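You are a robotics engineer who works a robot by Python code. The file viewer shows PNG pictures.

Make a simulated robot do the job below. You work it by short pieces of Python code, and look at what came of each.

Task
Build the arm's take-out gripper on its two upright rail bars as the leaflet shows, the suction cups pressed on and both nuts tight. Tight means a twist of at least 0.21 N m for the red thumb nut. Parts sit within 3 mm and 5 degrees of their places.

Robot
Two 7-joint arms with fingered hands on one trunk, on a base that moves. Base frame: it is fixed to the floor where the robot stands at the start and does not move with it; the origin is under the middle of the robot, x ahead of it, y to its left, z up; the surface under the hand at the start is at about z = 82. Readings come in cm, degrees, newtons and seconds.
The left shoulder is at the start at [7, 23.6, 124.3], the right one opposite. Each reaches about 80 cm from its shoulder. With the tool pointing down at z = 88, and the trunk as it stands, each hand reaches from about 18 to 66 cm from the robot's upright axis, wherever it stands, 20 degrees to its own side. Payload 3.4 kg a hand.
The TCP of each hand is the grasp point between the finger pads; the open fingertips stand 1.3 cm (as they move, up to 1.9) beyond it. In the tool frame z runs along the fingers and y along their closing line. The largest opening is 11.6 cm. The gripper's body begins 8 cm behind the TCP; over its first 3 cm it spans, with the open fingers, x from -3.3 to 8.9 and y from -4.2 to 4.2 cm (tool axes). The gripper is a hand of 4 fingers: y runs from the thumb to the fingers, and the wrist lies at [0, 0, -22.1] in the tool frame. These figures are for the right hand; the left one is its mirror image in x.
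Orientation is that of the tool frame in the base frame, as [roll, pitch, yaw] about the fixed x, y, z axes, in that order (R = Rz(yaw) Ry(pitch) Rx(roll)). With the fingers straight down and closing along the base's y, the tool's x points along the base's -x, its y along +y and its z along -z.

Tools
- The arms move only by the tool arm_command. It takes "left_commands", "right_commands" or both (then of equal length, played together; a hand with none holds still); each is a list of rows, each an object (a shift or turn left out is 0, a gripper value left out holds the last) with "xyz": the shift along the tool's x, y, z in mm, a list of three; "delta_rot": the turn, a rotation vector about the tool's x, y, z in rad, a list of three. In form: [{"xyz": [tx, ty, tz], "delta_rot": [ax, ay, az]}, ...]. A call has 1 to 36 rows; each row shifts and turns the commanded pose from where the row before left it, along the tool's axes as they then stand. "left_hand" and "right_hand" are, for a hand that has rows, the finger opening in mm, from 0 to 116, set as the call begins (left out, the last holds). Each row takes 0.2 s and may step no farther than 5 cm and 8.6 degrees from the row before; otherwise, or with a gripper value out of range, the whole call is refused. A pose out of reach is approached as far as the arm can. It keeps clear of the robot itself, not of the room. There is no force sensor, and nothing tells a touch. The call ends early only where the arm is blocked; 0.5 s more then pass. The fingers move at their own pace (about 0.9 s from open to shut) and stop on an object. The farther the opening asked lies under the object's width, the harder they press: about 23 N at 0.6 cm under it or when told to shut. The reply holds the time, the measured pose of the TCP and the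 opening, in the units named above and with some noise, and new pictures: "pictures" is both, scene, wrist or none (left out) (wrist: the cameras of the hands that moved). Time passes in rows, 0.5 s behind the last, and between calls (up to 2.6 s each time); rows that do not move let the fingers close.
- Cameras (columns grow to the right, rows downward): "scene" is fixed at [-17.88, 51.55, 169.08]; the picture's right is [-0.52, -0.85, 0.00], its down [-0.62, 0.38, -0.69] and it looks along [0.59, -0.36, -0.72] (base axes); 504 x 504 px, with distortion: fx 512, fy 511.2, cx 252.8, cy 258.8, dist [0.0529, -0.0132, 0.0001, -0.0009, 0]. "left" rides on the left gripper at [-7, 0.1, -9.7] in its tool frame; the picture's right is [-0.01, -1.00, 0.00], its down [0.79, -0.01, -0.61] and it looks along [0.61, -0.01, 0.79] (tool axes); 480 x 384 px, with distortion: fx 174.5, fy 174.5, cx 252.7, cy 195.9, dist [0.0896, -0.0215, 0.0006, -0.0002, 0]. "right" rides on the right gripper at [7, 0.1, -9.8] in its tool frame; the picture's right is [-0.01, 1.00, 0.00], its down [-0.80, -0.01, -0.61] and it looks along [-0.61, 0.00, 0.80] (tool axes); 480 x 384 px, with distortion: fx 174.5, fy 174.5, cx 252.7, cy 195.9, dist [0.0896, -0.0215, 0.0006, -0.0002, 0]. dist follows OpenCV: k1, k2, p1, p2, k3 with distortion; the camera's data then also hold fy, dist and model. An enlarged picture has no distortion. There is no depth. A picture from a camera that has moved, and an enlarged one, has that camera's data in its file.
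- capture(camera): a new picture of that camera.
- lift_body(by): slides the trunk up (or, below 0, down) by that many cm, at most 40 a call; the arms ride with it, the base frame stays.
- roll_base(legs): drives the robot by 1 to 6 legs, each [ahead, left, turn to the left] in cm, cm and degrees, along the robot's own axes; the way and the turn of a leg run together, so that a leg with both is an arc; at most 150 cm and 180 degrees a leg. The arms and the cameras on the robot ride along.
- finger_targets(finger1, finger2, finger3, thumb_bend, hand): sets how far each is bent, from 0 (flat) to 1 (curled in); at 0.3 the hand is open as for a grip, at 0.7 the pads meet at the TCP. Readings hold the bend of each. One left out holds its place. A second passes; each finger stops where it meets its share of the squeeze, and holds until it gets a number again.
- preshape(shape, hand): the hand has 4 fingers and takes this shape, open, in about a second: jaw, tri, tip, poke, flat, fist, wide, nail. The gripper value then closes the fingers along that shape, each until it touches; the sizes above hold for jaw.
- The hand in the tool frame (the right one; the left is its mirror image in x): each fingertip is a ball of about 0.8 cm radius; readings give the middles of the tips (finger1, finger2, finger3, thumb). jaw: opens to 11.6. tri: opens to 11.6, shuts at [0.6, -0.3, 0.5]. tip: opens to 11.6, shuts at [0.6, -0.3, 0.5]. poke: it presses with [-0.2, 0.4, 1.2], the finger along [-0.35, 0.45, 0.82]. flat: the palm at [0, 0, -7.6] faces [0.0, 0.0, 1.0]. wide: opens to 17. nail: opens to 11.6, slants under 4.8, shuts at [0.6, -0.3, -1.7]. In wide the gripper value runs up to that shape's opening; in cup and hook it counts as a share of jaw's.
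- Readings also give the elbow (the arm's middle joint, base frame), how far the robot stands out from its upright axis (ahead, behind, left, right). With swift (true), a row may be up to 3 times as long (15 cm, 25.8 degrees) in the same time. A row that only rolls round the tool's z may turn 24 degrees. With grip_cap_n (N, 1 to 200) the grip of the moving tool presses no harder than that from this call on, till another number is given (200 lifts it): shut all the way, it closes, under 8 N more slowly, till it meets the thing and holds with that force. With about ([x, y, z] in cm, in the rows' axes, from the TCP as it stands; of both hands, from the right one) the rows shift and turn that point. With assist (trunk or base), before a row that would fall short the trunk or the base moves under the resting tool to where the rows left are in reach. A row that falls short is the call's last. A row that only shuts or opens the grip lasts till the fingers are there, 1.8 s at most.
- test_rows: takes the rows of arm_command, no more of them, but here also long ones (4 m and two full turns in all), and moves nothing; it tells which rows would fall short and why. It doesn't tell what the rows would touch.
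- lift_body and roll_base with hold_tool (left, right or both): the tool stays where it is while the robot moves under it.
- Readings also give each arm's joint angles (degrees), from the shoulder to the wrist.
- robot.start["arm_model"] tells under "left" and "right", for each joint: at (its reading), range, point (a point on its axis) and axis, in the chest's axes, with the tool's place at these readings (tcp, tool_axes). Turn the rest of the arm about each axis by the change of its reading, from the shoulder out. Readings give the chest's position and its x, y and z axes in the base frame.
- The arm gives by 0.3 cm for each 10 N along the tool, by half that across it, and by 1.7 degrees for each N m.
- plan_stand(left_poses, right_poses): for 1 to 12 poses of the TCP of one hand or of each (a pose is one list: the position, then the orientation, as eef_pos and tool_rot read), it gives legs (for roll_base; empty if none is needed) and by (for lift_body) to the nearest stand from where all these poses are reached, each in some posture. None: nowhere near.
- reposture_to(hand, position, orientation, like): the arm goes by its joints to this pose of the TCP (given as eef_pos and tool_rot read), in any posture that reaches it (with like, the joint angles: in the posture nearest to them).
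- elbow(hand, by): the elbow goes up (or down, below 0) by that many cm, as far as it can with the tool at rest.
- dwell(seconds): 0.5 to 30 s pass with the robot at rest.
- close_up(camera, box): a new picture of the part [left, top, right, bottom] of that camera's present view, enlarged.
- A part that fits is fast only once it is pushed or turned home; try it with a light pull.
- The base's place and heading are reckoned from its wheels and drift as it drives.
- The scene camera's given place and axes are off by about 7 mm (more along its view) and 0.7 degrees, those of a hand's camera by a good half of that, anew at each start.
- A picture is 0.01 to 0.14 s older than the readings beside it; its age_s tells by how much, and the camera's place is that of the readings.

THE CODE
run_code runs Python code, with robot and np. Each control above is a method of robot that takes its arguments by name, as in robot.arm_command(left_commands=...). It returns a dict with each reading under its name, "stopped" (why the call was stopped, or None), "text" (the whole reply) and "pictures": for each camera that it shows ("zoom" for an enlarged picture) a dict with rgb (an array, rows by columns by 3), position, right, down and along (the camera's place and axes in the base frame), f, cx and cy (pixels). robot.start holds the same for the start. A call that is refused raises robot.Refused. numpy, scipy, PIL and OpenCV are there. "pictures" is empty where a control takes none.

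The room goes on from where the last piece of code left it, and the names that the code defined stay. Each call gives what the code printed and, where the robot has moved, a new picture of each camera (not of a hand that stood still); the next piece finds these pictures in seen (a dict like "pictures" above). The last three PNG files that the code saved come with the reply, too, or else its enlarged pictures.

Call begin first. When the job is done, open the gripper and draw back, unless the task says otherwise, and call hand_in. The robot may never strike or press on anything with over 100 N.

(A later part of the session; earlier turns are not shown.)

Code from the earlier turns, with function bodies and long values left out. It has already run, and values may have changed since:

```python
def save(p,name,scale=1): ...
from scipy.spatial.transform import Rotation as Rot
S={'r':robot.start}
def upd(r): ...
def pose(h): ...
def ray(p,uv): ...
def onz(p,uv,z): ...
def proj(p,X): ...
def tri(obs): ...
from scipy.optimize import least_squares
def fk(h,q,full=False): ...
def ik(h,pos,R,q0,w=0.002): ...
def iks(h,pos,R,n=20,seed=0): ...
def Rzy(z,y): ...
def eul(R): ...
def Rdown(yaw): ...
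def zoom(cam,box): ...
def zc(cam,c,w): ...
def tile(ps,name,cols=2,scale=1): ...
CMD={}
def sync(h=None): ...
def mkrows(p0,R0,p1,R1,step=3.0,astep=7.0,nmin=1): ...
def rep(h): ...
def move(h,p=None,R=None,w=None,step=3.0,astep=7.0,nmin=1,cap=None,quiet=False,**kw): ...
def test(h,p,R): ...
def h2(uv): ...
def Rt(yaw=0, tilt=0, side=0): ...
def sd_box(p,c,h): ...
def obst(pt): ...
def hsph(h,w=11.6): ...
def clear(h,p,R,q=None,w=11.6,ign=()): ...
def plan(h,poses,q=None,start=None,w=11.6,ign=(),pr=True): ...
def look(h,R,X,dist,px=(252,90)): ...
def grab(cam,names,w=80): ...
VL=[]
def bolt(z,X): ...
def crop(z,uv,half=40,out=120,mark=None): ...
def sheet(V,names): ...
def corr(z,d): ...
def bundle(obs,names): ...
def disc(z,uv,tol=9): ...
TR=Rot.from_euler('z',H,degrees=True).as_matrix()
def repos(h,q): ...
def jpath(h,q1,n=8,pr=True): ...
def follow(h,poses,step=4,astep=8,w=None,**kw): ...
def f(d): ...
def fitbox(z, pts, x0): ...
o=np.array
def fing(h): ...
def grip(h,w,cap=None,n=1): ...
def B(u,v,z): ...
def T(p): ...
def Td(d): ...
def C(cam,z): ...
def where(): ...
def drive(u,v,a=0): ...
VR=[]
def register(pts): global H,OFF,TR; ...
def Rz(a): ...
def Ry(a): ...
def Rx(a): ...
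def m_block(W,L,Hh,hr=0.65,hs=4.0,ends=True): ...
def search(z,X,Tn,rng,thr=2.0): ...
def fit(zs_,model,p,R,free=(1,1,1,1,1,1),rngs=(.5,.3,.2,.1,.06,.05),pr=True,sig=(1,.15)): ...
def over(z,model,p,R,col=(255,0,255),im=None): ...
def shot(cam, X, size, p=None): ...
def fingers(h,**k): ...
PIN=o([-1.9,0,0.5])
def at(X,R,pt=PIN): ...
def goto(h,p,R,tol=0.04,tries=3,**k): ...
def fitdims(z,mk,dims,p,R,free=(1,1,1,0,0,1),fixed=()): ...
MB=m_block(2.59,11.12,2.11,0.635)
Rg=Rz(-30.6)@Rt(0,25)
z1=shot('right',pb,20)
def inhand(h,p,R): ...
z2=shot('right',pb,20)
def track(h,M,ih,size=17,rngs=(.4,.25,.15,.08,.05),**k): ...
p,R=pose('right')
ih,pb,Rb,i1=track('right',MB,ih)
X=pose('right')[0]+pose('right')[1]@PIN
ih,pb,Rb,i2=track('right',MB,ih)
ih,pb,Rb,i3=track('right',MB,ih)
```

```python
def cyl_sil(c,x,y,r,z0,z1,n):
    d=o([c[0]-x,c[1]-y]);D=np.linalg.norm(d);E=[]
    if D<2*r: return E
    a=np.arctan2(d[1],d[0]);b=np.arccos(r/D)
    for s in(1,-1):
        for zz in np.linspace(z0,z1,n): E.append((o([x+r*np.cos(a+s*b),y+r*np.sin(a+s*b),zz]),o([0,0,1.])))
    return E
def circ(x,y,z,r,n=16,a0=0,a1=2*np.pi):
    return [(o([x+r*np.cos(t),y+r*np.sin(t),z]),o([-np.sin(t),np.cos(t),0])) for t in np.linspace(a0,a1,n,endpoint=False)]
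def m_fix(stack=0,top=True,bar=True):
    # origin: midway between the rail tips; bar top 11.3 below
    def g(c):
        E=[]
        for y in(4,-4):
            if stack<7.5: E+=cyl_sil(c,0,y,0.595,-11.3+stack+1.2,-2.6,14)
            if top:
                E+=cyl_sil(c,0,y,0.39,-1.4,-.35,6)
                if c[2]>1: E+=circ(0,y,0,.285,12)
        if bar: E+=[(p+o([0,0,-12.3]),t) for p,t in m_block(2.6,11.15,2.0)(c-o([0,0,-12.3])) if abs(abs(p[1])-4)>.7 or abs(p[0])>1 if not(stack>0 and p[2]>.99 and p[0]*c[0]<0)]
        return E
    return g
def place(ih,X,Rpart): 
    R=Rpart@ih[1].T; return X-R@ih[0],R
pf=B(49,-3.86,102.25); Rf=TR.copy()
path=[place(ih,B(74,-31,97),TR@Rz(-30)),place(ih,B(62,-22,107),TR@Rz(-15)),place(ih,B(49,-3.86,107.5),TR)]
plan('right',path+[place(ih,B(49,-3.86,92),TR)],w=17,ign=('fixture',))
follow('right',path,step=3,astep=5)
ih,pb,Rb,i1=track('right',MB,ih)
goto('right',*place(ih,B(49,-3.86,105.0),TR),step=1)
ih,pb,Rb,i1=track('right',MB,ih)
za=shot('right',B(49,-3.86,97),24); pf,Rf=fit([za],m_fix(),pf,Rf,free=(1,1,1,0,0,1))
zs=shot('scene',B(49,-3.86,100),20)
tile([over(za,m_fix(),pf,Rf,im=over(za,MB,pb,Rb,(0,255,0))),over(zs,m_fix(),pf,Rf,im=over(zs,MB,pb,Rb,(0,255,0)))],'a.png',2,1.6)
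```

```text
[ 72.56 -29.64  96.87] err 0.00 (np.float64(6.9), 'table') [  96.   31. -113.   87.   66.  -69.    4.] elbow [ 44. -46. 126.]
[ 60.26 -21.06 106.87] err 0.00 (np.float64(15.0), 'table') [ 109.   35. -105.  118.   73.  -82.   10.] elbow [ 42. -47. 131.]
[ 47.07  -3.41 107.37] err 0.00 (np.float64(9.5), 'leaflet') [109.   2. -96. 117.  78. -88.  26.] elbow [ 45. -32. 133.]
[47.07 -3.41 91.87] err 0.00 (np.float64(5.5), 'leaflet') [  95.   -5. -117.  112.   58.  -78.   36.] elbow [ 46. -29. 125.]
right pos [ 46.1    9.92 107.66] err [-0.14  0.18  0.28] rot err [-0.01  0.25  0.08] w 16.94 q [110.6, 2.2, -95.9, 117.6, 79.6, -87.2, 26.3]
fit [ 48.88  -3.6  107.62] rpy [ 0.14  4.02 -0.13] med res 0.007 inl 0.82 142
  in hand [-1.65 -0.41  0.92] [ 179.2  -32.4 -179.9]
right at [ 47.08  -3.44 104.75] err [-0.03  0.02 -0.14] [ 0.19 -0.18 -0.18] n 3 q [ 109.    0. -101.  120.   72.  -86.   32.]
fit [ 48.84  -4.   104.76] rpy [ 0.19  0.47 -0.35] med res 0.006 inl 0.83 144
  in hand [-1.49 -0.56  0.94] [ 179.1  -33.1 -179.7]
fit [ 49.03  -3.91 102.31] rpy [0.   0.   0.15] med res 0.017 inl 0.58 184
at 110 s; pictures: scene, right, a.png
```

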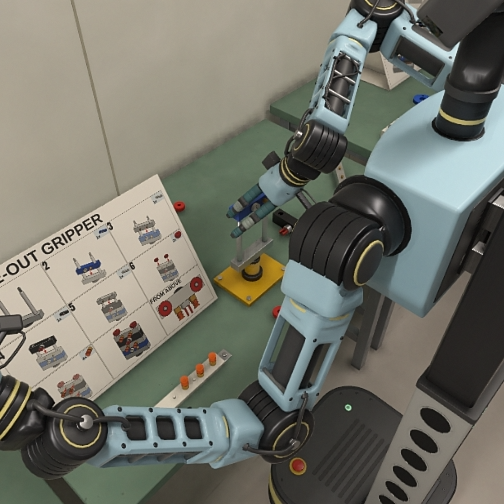

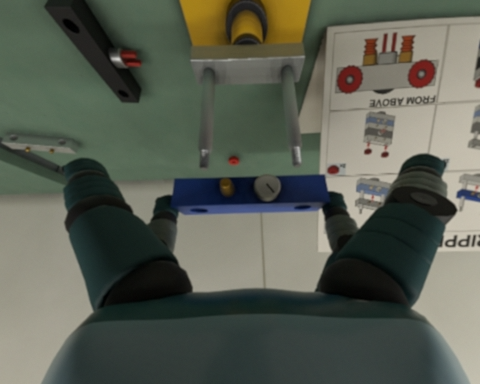

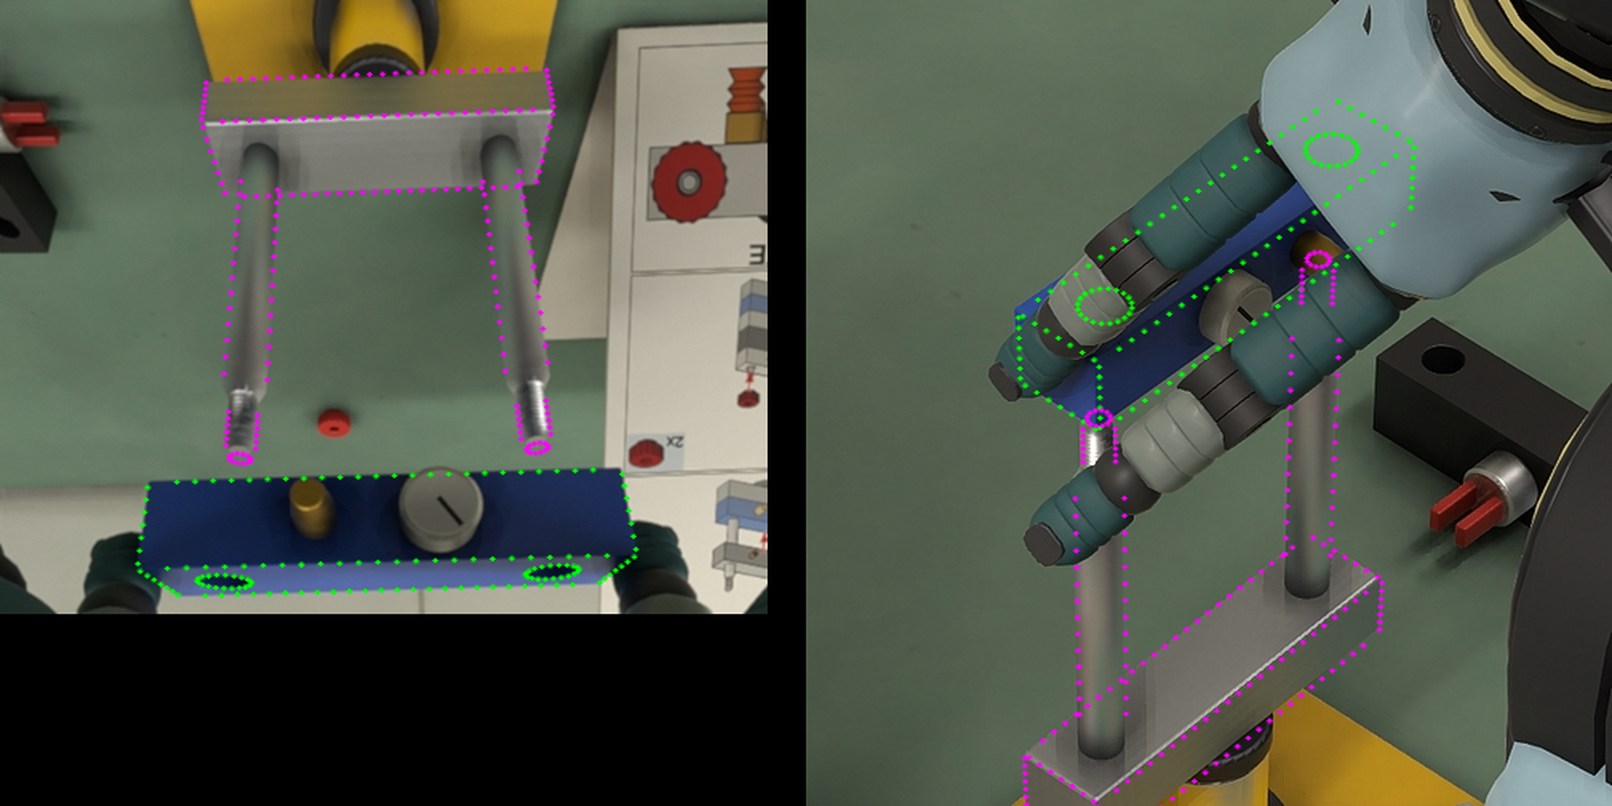

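```python
def fx(dz): return pf+o([0,0,dz])
sync(); follow('right',[place(ih,fx(1.9),Rf),place(ih,fx(0.2),Rf),place(ih,fx(-0.6),Rf)],step=0.5)
ih,pb,Rb,i1=track('right',MB,ih); fing('right')
zs=shot('scene',B(49,-3.86,100),20)
tile([i1,zs],'a.png',2,1.6)
```

```text
right pos [ 46.28   9.65 101.59] err [-0.13 -0.19 -0.11] rot err [-0.38  0.17 -0.13] w 16.94 q [106.8, -1.8, -105.8, 119.4, 67.9, -84.4, 34.1]
fit [ 49.    -3.95 101.75] rpy [-0.29  0.65  0.01] med res 0.007 inl 0.81 145
  in hand [-1.69 -0.46  0.89] [ 179.1  -33.5 -179.7]
fingers w 16.94 bend [0.0, 0.34, 0.3, 0.0] [[1.93, 9.23, -1.22], [-1.94, 6.12, 0.61], [-1.89, -6.6, 0.47], [1.91, -9.3, -1.08]]
at 112 s; pictures: scene, right, a.png
```

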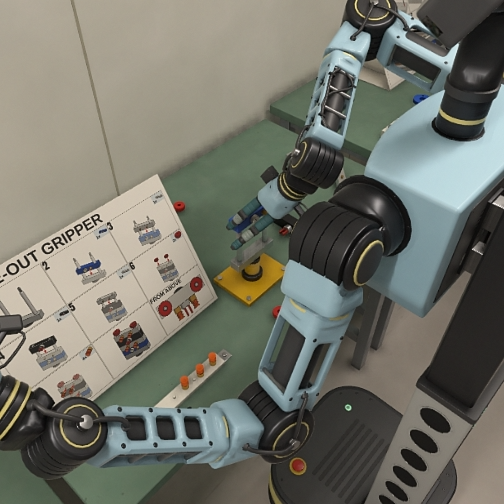

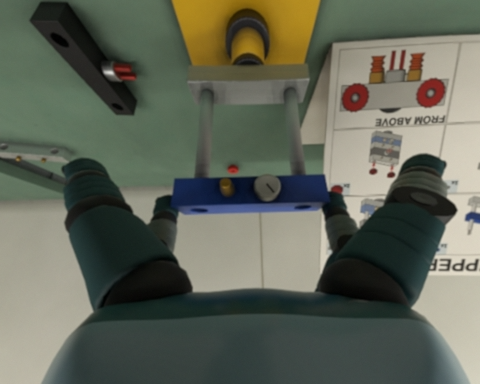

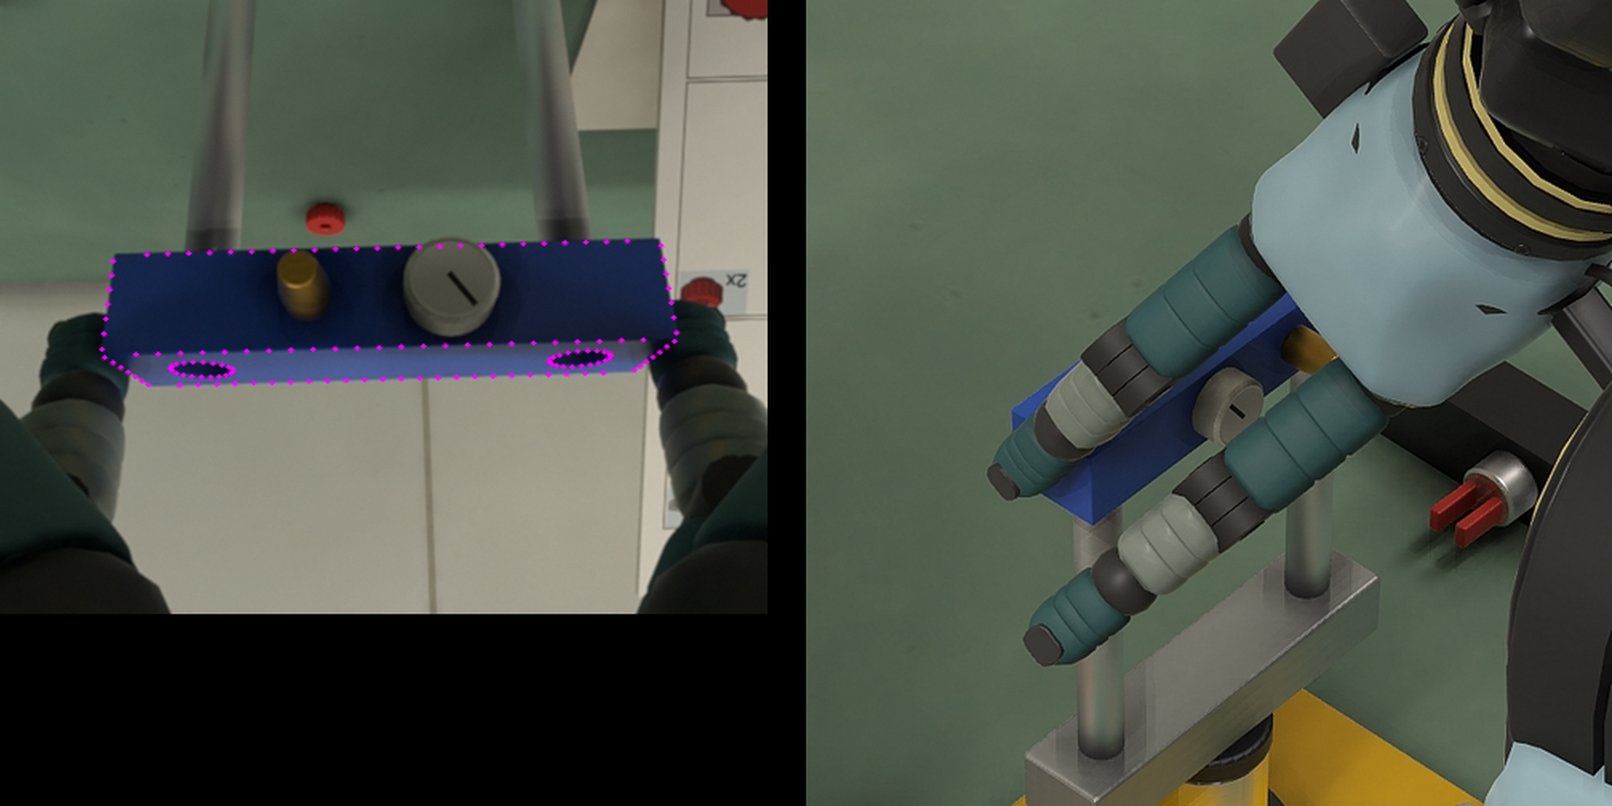

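```python
def camR(p):
    Rc=np.stack([p['right'],p['down'],p['along']],1); U,_,Vt=np.linalg.svd(Rc); return U@Vt
MOUNT={}
for h,V in(('left',VL),('right',VR)):
    ts=[R.T@(p['position']-t) for p,_,(t,R) in V]; Rs=Rot.from_matrix([R.T@camR(p) for p,_,(t,R) in V]).mean().as_matrix()
    MOUNT[h]=(np.mean(ts,0),Rs); print(h,MOUNT[h][0],np.std(ts,0))
def pose(h):
    p=robot.capture(camera=h)['pictures'][h]; R=camR(p)@MOUNT[h][1].T; return p['position']-R@MOUNT[h][0],R
def rep(h):
    p,R=pose(h);r=S['r']
    print(h,'at',T(p),'err',Td(p-CMD[h][0]),np.degrees(Td(Rot.from_matrix(R@CMD[h][1].T).as_rotvec())),'q',o(r[h+'_joint angles']).round(0))
print(pose('right')[0],S['r']['right_eef_pos'])
for dz in(-2.6,-5.5):
    sync('right'); follow('right',[place(ih,fx(dz),Rf)],step=0.5)
    ih2,pb,Rb,i1=track('right',MB,ih)
    if abs(pb[2]-pf[2]-dz)>0.4: break
zs=shot('scene',B(49,-3.86,98),20)
tile([i1,zs],'a.png',2,1.6)
```

```text
left [-7.03  0.1  -9.74] [0.07 0.08 0.06]
right [ 6.97  0.01 -9.82] [0.15 0.13 0.06]
[ 46.46   9.57 101.63] [46.28, 9.65, 101.59]
right at [47.23 -3.41 99.52] err [ 0.11  0.05 -0.01] [ 0.04 -0.26  0.22] q [ 105.   -4. -109.  119.   64.  -84.   36.]
fit [49.02 -3.78 99.67] rpy [-0.21 -1.75 -0.22] med res 0.012 inl 0.78 143
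  in hand [-1.58 -0.39  0.86] [ 178.5  -32.  -179. ]
right at [47.2  -3.52 96.54] err [ 0.08 -0.06 -0.09] [-0.06 -0.08  0.11] q [ 102.   -5. -113.  117.   61.  -81.   39.]
fit [48.97 -3.88 96.65] rpy [-0.44 -0.31 -0.87] med res 0.012 inl 0.70 143
  in hand [-1.54 -0.37  0.89] [ 178.   -33.2 -178.4]
at 115 s; pictures: scene, right, a.png
```

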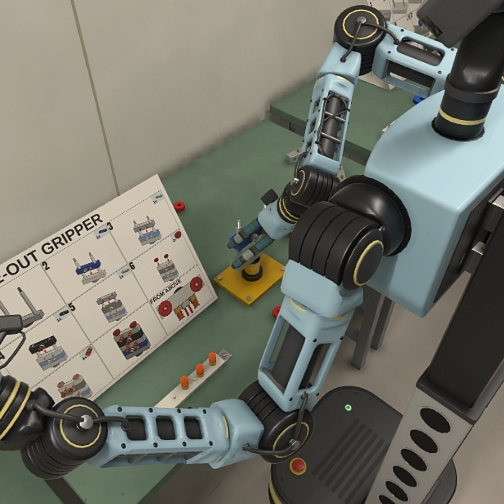

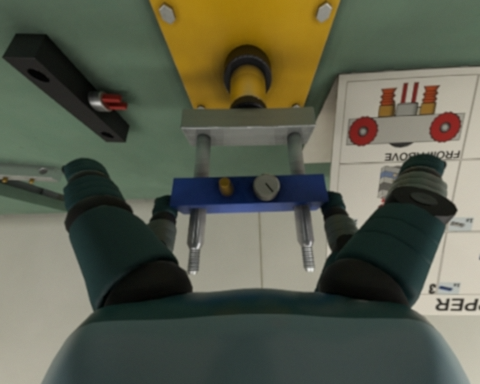

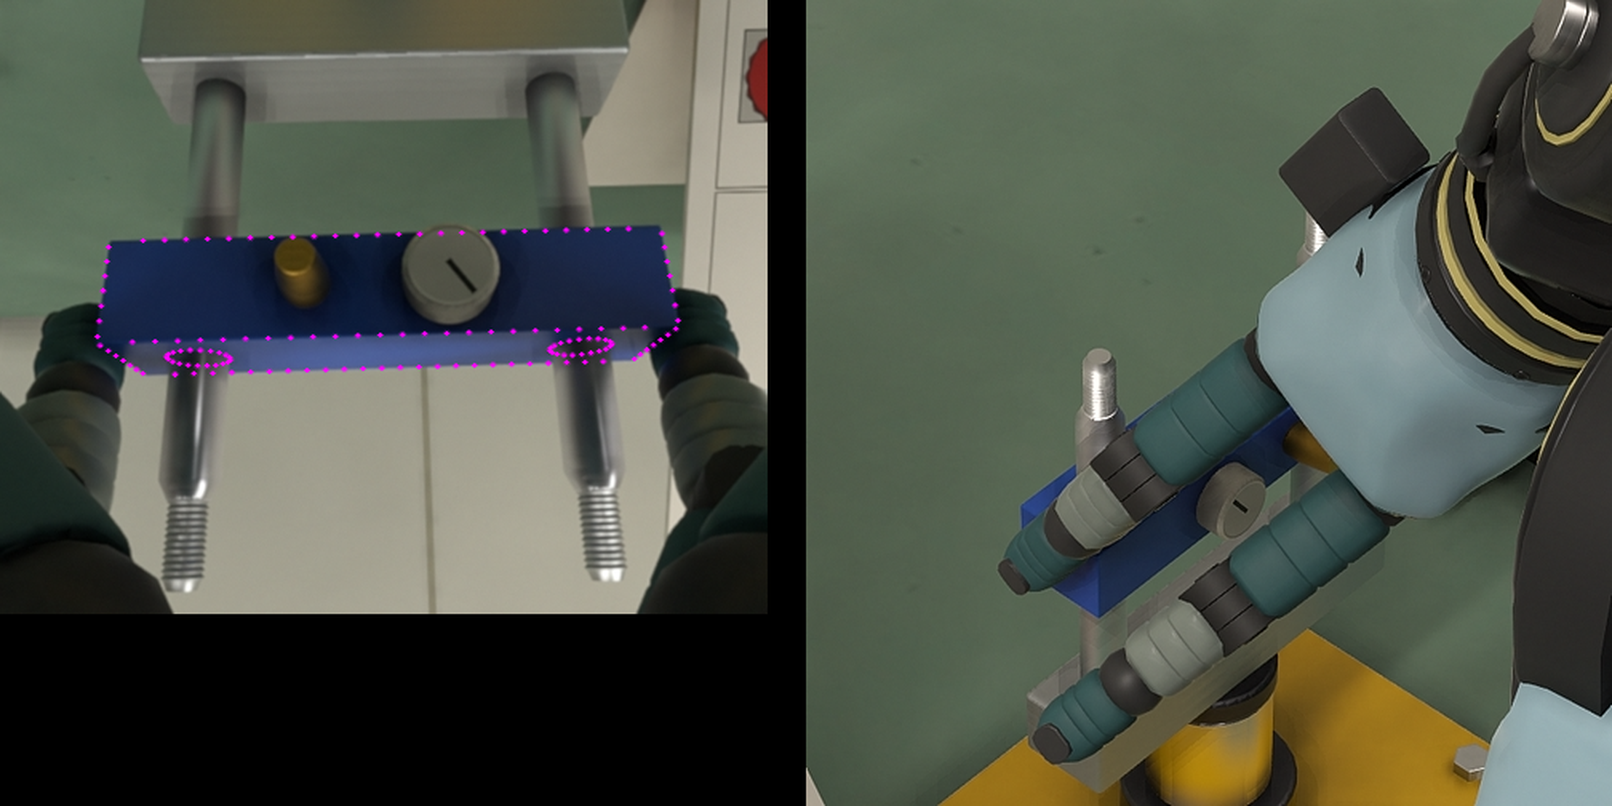

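```python
def rel(h,d=(0,0,0),rot=None,about=None,**k):
    p,R=CMD[h]; p=p+TR@o(d,float)
    if rot is not None:
        Q=Rot.from_rotvec(TR@np.radians(rot)).as_matrix(); c=p if about is None else p+R@o(about,float)
        p=c+Q@(p-c);R=Q@R
    return move(h,p,R,**k)
rel('right',(-0.05,0.03,-3.5),step=0.6)
ih2,pb,Rb,i1=track('right',MB,ih)
rel('right',(0,0,92.0-T(pb)[2]),step=0.3)
ih2,pb,Rb,i1=track('right',MB,ih)
fingers('right',finger2=0.15,finger3=0.15)
ih2,pb,Rb,i2=track('right',MB,ih)
tile([i1,i2],'a.png',2,1.6)
```

```text
right at [47.   -3.52 93.11] err [-0.07 -0.09 -0.02] [-0.11  0.03  0.2 ] q [  98.   -8. -118.  115.   56.  -80.   41.]
fit [48.93 -3.9  93.14] rpy [-0.96 -2.61 -0.54] med res 0.012 inl 0.72 143
  in hand [-1.62 -0.4   1.03] [ 177.7  -30.8 -178.7]
right at [46.96 -3.45 92.11] err [-0.11 -0.02  0.11] [ 0.14 -0.06  0.17] q [  97.   -8. -119.  114.   55.  -79.   42.]
fit [48.88 -3.82 92.16] rpy [-0.16 -0.65 -0.87] med res 0.012 inl 0.75 137
  in hand [-1.62 -0.39  1.01] [ 178.   -32.8 -178.3]
fingers w 16.94 bend [0.0, 0.15, 0.15, 0.0] [[1.93, 9.23, -1.22], [-1.9, 8.05, -0.23], [-1.92, -8.0, -0.22], [1.91, -9.3, -1.08]]
fit [48.85 -3.92 92.2 ] rpy [ 0.11  0.1  -0.29] med res 0.008 inl 0.83 126
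  in hand [-1.78 -0.44  0.89] [ 178.9  -33.5 -178.9]
at 119 s; pictures: scene, right, a.png
```

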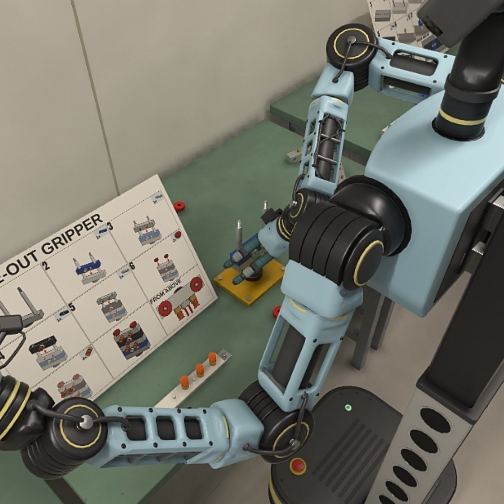

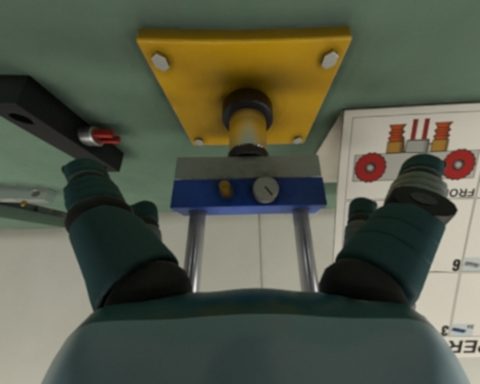

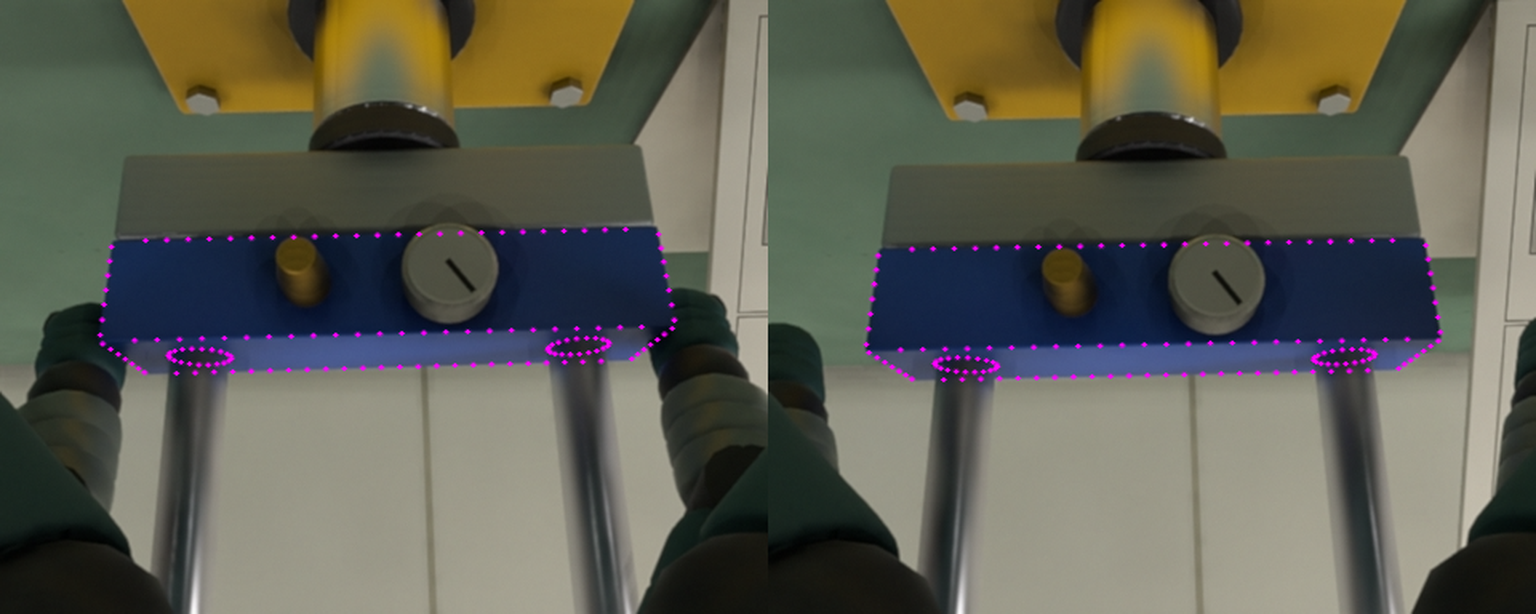

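```python
rel('right',(-3.5,0,2.5),step=1.5); rel('right',(0,-4,14))
sc=C('scene',robot.start['pictures']['scene'])
for n,uv in dict(tray1a=(422,163),tray1b=(478,115),tray2a=(383,140),tray2b=(420,112),gap1=(270,112),gap2=(400,185)).items(): print(n,T(onz(sc,uv,83)))
def RH(head,yaw,tilt): return Rz(head)@Rt(yaw,tilt)
pg=B(55.1,-47.1,83.45)
_h=hsph
def hsph(h,w=11.6): return _h(h,w)+[((-5*(1 if h=='right' else -1),0,-15),2.5)]
path=[(B(48,-30,106),RH(0,-40,10)),(B(50,-40,102),RH(0,-100,0)),at(pg+[0,0,12],RH(45,180,15)),at(pg+[0,0,8],RH(45,180,35)),at(pg+[0,0,5],RH(45,180,52)),at(pg,RH(45,180,52))]
plan('right',path,w=17,ign=('table',))
```

```text
right at [43.37 -3.38 94.3 ] err [-0.21  0.05 -0.19] [-0.02 -0.03  0.18] q [  99.  -10. -116.  119.   58.  -84.   46.]
right at [ 43.45  -7.39 108.55] err [-0.13  0.04  0.05] [-0.15 -0.01  0.26] q [112.   6. -94. 132.  77. -93.  35.]
tray1a [ 42.07 -69.19  82.99]
tray1b [  41.96 -104.5    82.99]
tray2a [ 56.74 -71.84  82.99]
tray2b [ 56.65 -93.81  82.99]
gap1 [ 92.62 -60.95  82.99]
gap2 [ 41.38 -56.01  82.99]
[ 48. -30. 106.] err 0.00 (np.float64(4.4), 'fixture') [106.  67. -98. 139.  89. -86.  21.] elbow [ 32. -58. 128.]
[ 50. -40. 102.] err 0.00 (np.float64(15.4), 'fixture') [ 101.   78. -102.  125.   91.  -88.   56.] elbow [ 27. -60. 125.]
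[ 56.31 -45.89  96.42] err 0.00 (np.float64(25.8), 'fixture') [  95.   84. -107.  110.   92.  -64.   70.] elbow [ 24. -61. 124.]
[ 56.   -46.2   92.95] err 0.00 (np.float64(28.0), 'fixture') [  90.   93. -114.  110.  106.  -38.   47.] elbow [ 20. -61. 123.]
[ 55.65 -46.55  90.26] err 0.00 (np.float64(28.5), 'fixture') [  94.   94. -132.  102.  158.  -26.   -8.] elbow [ 19. -61. 122.]
[ 55.65 -46.55  85.26] err 0.02 (np.float64(28.5), 'fixture') [ -0.  84. -42.  94. 163. -26. -18.] elbow [ 21. -61. 119.]
at 122 s; pictures: scene, right
```

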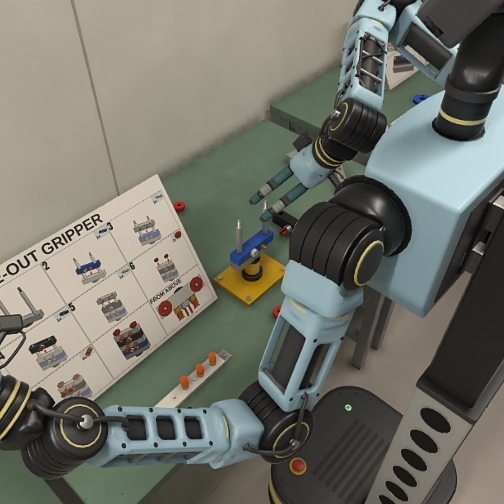

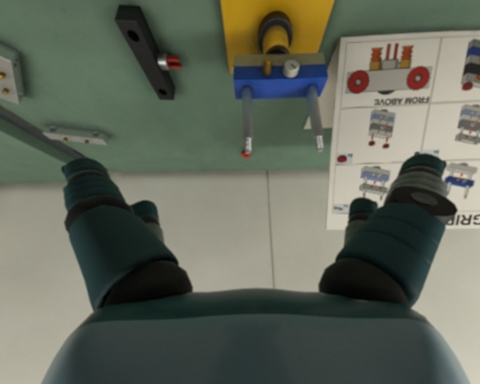

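```python
path=[(B(45,-20,110),RH(0,-15,20)),(B(48,-32,106),RH(0,-45,5)),(B(50,-40,102),RH(0,-100,0)),at(pg+[0,0,12],RH(45,180,15)),at(pg+[0,0,9],RH(45,180,30))]
sync(); plan('right',path,w=17); follow('right',path)
print(T(S['r']['right_elbow']))
def m_grey(W=2.59,L=11.12,Hh=2.11,hr=.635,hs=4.0,sy=1.8,sl=0.95,sr=0.28):
    b=m_block(W,L,Hh,hr,hs)
    def g(c):
        E=b(c)
        if c[0]<-W/2-sl-1:
            for y in(sy,-sy):
                # stub along -x: build along z and swap axes
                cc=o([c[2],c[1],-c[0]]); e=cyl_sil(cc,0,y,sr,W/2+.15,W/2+sl-.2,4)
                E+=[(o([-p[2],p[1],p[0]]),o([-t[2],t[1],t[0]])) for p,t in e]
        return E
    return g
MG=m_grey()
Rgy=TR@Rz(45)@Ry(90)   # part -x (stubs) points up
print(Rgy@o([-1,0,0]))
z1=shot('right',pg,17)
pg,Rgy=fit([z1],MG,pg,Rgy,free=(1,1,1,0,0,1),rngs=(1,.7,.5,.3,.2,.1,.06))
d,pg,Rgy=fitdims(z1,m_grey,[2.59,11.12,2.11,.635,4,1.8,.95,.28],pg,Rgy,fixed=(1,6))
save(over(z1,m_grey(*d),pg,Rgy),'a.png',2)
```

```text
[ 45. -20. 110.] err 0.00 (np.float64(6.7), 'fixture') [109.  43. -90. 143.  89. -90.  24.] elbow [ 39. -50. 132.]
[ 48. -32. 106.] err 0.00 (np.float64(7.6), 'fixture') [103.  70. -96. 135.  94. -89.  20.] elbow [ 31. -58. 127.]
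[ 50. -40. 102.] err 0.00 (np.float64(18.1), 'fixture') [  99.   79. -100.  125.   91.  -88.   56.] elbow [ 27. -60. 125.]
[ 56.31 -45.89  96.42] err 0.00 (np.float64(12.6), 'table') [  92.   84. -104.  110.   91.  -65.   70.] elbow [ 24. -61. 124.]
[ 56.09 -46.11  93.83] err 0.00 (np.float64(9.6), 'table') [  88.   92. -109.  111.  100.  -45.   55.] elbow [ 20. -61. 123.]
right at [ 56.02 -46.1   93.58] err [-0.07  0.02 -0.26] [ 0.13  0.33 -0.33] q [  81.   92. -102.  112.   99.  -44.   57.]
[ 20.44 -61.31 123.07]
[-0. -0.  1.]
code36:20: UserWarning: Gimbal lock detected. Setting third angle to zero since it is not possible to uniquely determine all angles.
  pg,Rgy=fit([z1],MG,pg,Rgy,free=(1,1,1,0,0,1),rngs=(1,.7,.5,.3,.2,.1,.06))
fit [ 55.29 -46.8   83.39] rpy [-44.76  90.     0.  ] med res 0.023 inl 0.54 112
code36:21: UserWarning: Gimbal lock detected. Setting third angle to zero since it is not possible to uniquely determine all angles.
  d,pg,Rgy=fitdims(z1,m_grey,[2.59,11.12,2.11,.635,4,1.8,.95,.28],pg,Rgy,fixed=(1,6))
dims [ 0.15 11.12  2.15  0.64  4.    1.74  0.95  0.2 ] [ 55.3  -46.79  84.6 ] [-44.88  90.     0.  ] med 0.005
at 128 s; pictures: scene, right, a.png
```

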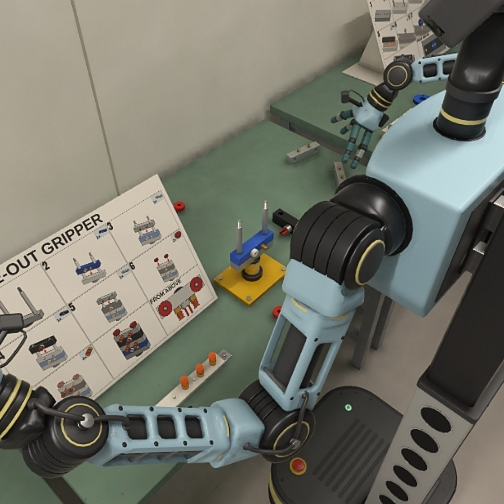

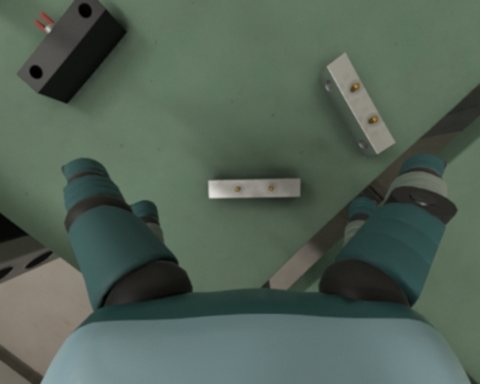

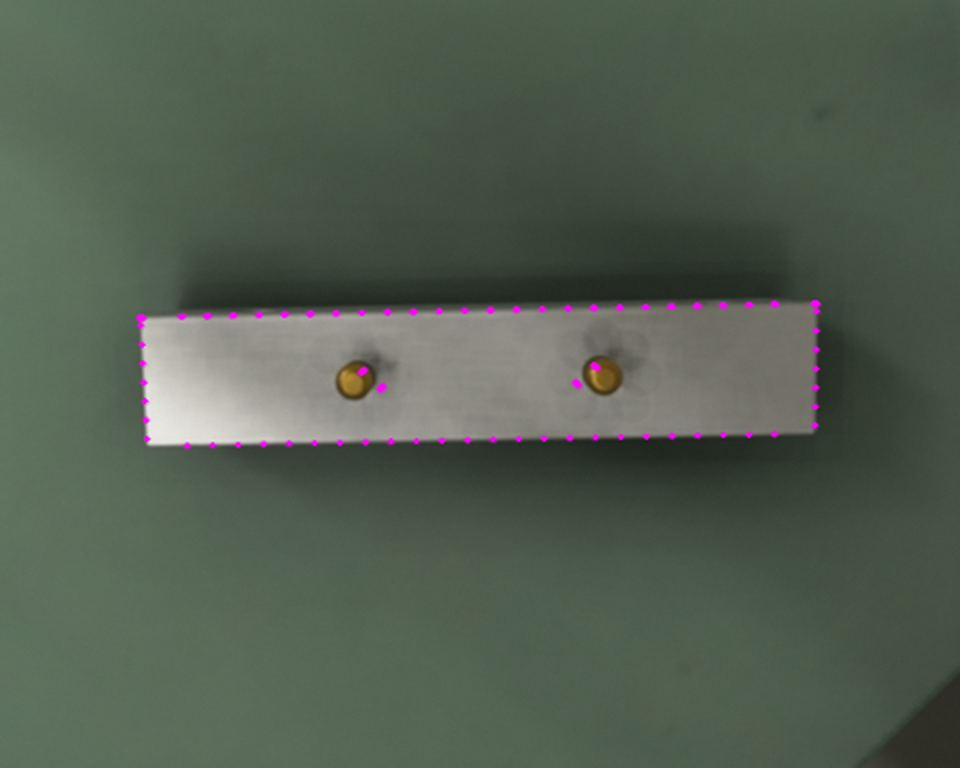

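```python
import warnings; warnings.filterwarnings('ignore')
MG=m_grey(sy=1.95)
pg=B(55.3,-46.79,83.38); Rgy=TR@Rz(44.85)@Ry(90)
upd(robot.elbow(hand='right',by=-7)); print(T(S['r']['right_elbow']),S['r']['right_joint angles'])
Rg=RH(44.85,180,52)
sync(); print(test('right',*at(pg+[0,0,4],Rg)))
move('right',*at(pg+[0,0,4],Rg)); print(T(S['r']['right_elbow']))
ih,pg,Rgy,i1=track('right',MG,inhand('right',pg,Rgy),free=(1,1,1,0,0,1))
print(test('right',*at(pg,Rg)))
save(i1,'a.png',2)
```

```text
[ 20.06 -61.18 123.14] [82.7, 92.5, -102.9, 112.4, 99.3, -44.8, 56.9]
every row is in reach
right fingertips at the last pose, as now bent (base frame): [[74.5, -33.4, 91.4], [72.7, -34.1, 87.8], [58.7, -26.3, 87.8], [58.4, -24.3, 91.3]]
right at [ 55.87 -46.41  89.2 ] err [ 0.02 -0.17  0.01] [ 0.06 -0.29 -0.05] q [  79.   92. -120.  102.  164.  -24.  -14.]
[ 19.9  -61.41 122.5 ]
fit [ 55.37 -46.93  83.37] rpy [-44.86  90.     0.  ] med res 0.014 inl 0.68 119
  in hand [-5.05 -0.    3.  ] [  -0.2  -37.7 -179.8]
right hand would fall short: row 1 (row 1: joint 5 at its end (1 is at the shoulder); short by 3.7 cm and 0.0 degrees; another posture of the arm reaches the last pose; with assist the robot looks for a place from which the rows are in reach)
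right fingertips at the last pose, as now bent (base frame): [[74.6, -33.5, 87.4], [72.8, -34.2, 83.8], [58.8, -26.5, 83.7], [58.6, -24.4, 87.3]]
at 131 s; pictures: scene, right, a.png
```

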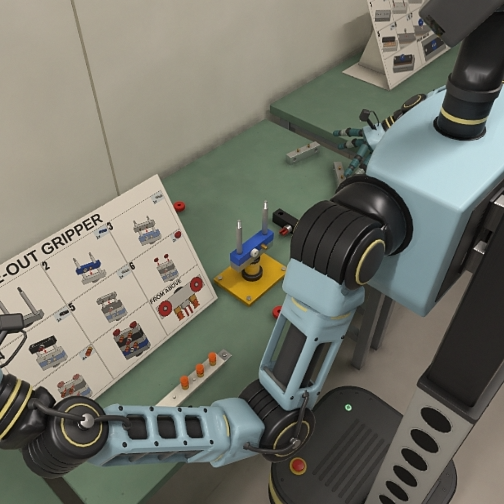

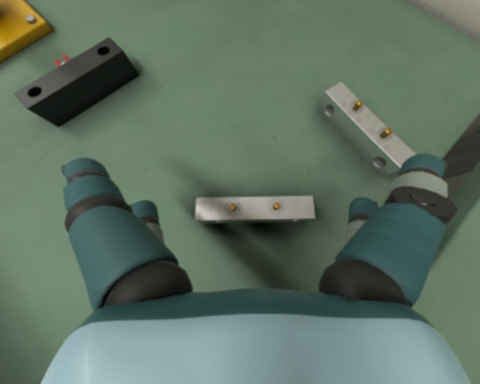

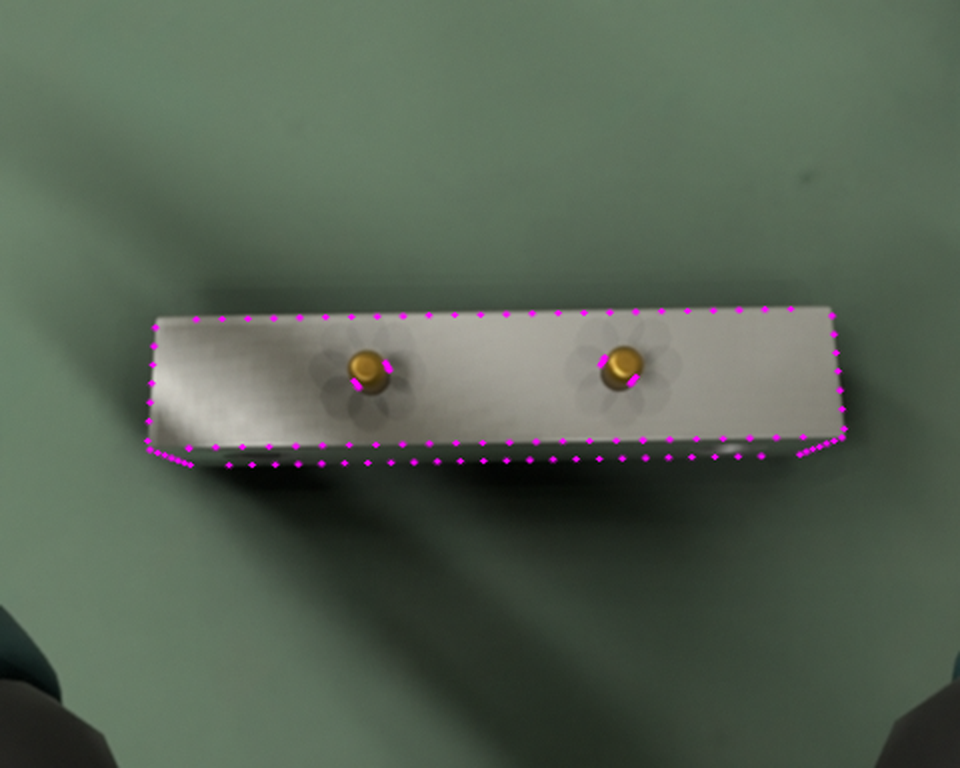

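```python
r=upd(robot.lift_body(by=-8,hold_tool='right')); print([l for l in r['text'].split('\n') if ': [' not in l]); sync(); rep('right'); print(T(r['left_elbow']),T(r['right_elbow']),T(r['chest position']))
print(test('right',*at(pg,Rg)))
```

```text
['time_s: 133.2', 'left_grip_width: 11.57', 'left_shape: jaw', 'right_grip_width: 16.94', 'right_shape: fingers']
right at [ 55.95 -46.18  89.2 ] err [0. 0. 0.] [0. 0. 0.] q [  80.  102. -106.  112.  139.  -31.   15.]
[17.51 26.35 92.2 ] [ 15.96 -61.26 116.12] [ 12.27 -10.26 116.29]
every row is in reach
right fingertips at the last pose, as now bent (base frame): [[74.5, -33.4, 87.5], [72.7, -34.2, 83.8], [58.7, -26.4, 83.8], [58.4, -24.4, 87.4]]
at 133 s; pictures: scene, left
```

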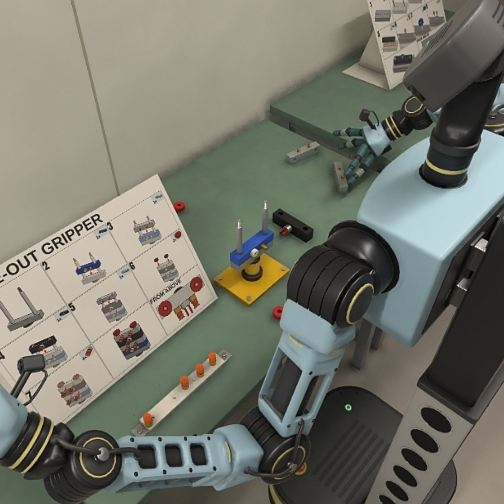

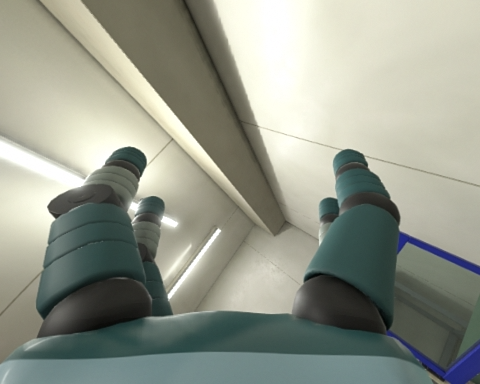

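```python
def align(h,X_tool,pt,extra=(0,0,0),**k):
    p,R=CMD[h]; return move(h,p+R@(o(X_tool)-o(pt))+TR@o(extra,float),R,**k)
fingers('right',finger2=0.19,finger3=0.19)
ih,pg,Rgy,i1=track('right',MG,inhand('right',pg,Rgy),free=(1,1,1,0,0,1))
align('right',ih[0],PIN,(0,0,0.1),step=1)
ih,pg,Rgy,i1=track('right',MG,inhand('right',pg,Rgy),free=(1,1,1,0,0,1))
if np.linalg.norm(ih[0]-PIN)>0.15:
    align('right',ih[0],PIN,(0,0,0.1),step=1)
    ih,pg,Rgy,i1=track('right',MG,inhand('right',pg,Rgy),free=(1,1,1,0,0,1))
fingers('right',finger2=0.5,finger3=0.5)
ih,pg,Rgy,i2=track('right',MG,inhand('right',pg,Rgy),size=20)
tile([i1,i2,shot('scene',pg,22)],'a.png',3)
```

```text
fingers w 16.94 bend [0.0, 0.2, 0.19, 0.0] [[1.93, 9.23, -1.22], [-1.82, 7.6, -0.01], [-1.84, -7.51, -0.01], [1.91, -9.3, -1.08]]
fit [ 55.46 -46.76  83.34] rpy [-44.98  90.     0.  ] med res 0.012 inl 0.70 119
  in hand [-5.08  0.04  2.98] [  -0.2  -37.6 -179.8]
right at [ 55.79 -46.41  85.26] err [-0.21 -0.2  -0.01] [-0.03 -0.01 -0.06] q [  80.   98. -114.  108.  148.  -27.    3.]
fit [ 55.27 -46.92  83.27] rpy [-44.82  90.     0.  ] med res 0.014 inl 0.64 154
  in hand [-2.02 -0.    0.64] [  -0.1  -37.7 -179.8]
right at [ 55.79 -46.38  85.22] err [-0.23 -0.2   0.03] [-0.09  0.02 -0.08] q [  80.   98. -114.  108.  148.  -27.    3.]
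fit [ 55.3  -46.85  83.27] rpy [-44.8  90.    0. ] med res 0.013 inl 0.69 151
  in hand [-1.95 -0.03  0.65] [  -0.1  -37.8 -179.7]
fingers w 16.94 bend [0.0, 0.32, 0.31, 0.0] [[1.93, 9.23, -1.22], [-1.87, 6.43, 0.53], [-1.92, -6.35, 0.46], [1.91, -9.3, -1.08]]
fit [ 55.22 -46.69  83.32] rpy [37.43 89.53 82.33] med res 0.016 inl 0.62 155
  in hand [-1.88 -0.16  0.68] [  -0.5  -38.1 -179.3]
at 137 s; pictures: scene, right, a.png
```

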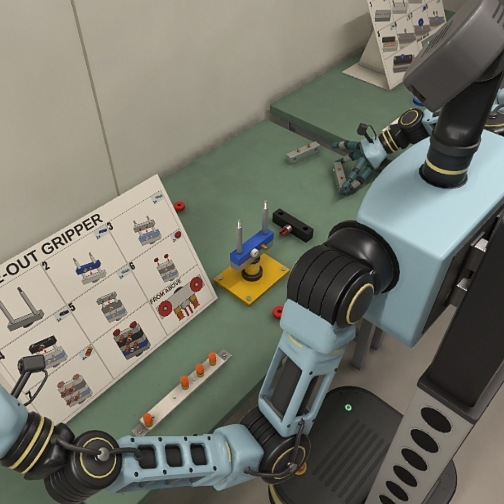

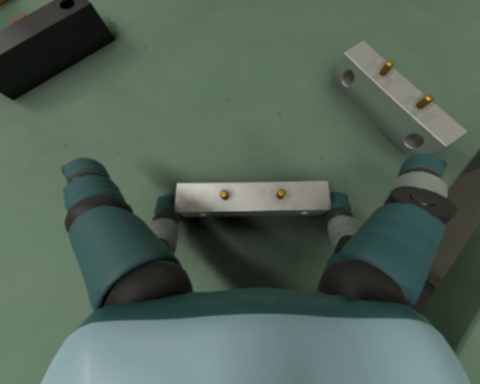

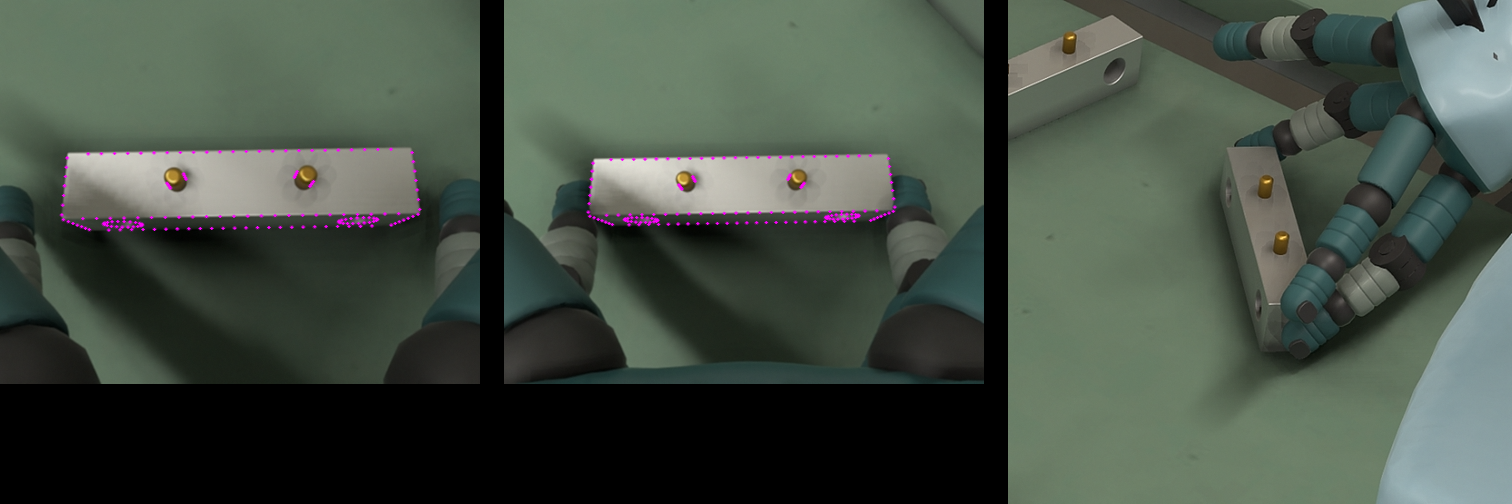

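```python
ih=(ih[0],ih[1]@Rx(180))
rel('right',(0,0,3),step=0.8)
ih,pg,Rgy,i1=track('right',MG,ih)
r=upd(robot.lift_body(by=8)); sync()
X=pose('right')[0]+pose('right')[1]@PIN
follow('right',[at(X,RH(45,180,25)),at(B(53,-42,97),RH(45,180,0)),at(B(52,-38,100),RH(0,-70,0))],astep=7)
ih,pg,Rgy,i2=track('right',MG,ih); fing('right')
tile([i1,i2],'a.png',2,1.5)
path=[place(ih,B(50,-30,105),TR@Rz(-30)@Ry(25)),place(ih,B(50,-18,107.5),TR@Rz(-5)@Ry(10)),place(ih,B(49,-3.9,107.5),TR),place(ih,B(49,-3.9,94),TR)]
plan('right',path,w=17)
```

```text
right at [ 55.99 -46.34  88.19] err [-0.04 -0.16 -0.  ] [ 0.    0.05 -0.04] q [  80.  100. -108.  111.  141.  -30.   12.]
fit [ 55.32 -46.79  86.05] rpy [  -3.46   79.55 -138.46] med res 0.013 inl 0.74 157
  in hand [-2.18 -0.16  0.68] [ 179.4  -27.3 -179.2]
right at [ 51.03 -36.   100.5 ] err [-0.32  0.22  0.  ] [-0.2   0.11  0.14] q [ 85.  70. -87. 124.  87. -90.  34.]
fit [ 51.56 -37.95  99.7 ] rpy [ -1.34  32.85 -71.18] med res 0.011 inl 0.87 156
  in hand [-2.01 -0.17  0.8 ] [ 178.9  -33.  -178.8]
fingers w 16.94 bend [0.0, 0.32, 0.31, 0.0] [[1.93, 9.23, -1.22], [-1.91, 6.3, 0.49], [-1.92, -6.35, 0.46], [1.91, -9.3, -1.08]]
[ 48.24 -28.83 105.52] err 0.00 (np.float64(9.9), 'fixture') [ 91.  60. -84. 135.  87. -96.  14.] elbow [ 35. -56. 125.]
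[ 47.85 -17.67 107.45] err 0.00 (np.float64(3.5), 'fixture') [ 96.  36. -86. 137.  76. -97.  14.] elbow [ 43. -48. 127.]
[ 46.87  -3.76 107.08] err 0.00 (np.float64(3.4), 'fixture') [  98.    3.  -91.  120.   66. -100.   25.] elbow [ 46. -32. 128.]
[46.87 -3.76 93.58] err 0.00 (np.float64(1.2), 'fixture') [  87.   -1. -111.  115.   49.  -89.   32.] elbow [ 46. -31. 122.]
at 144 s; pictures: scene, right, left, a.png
```

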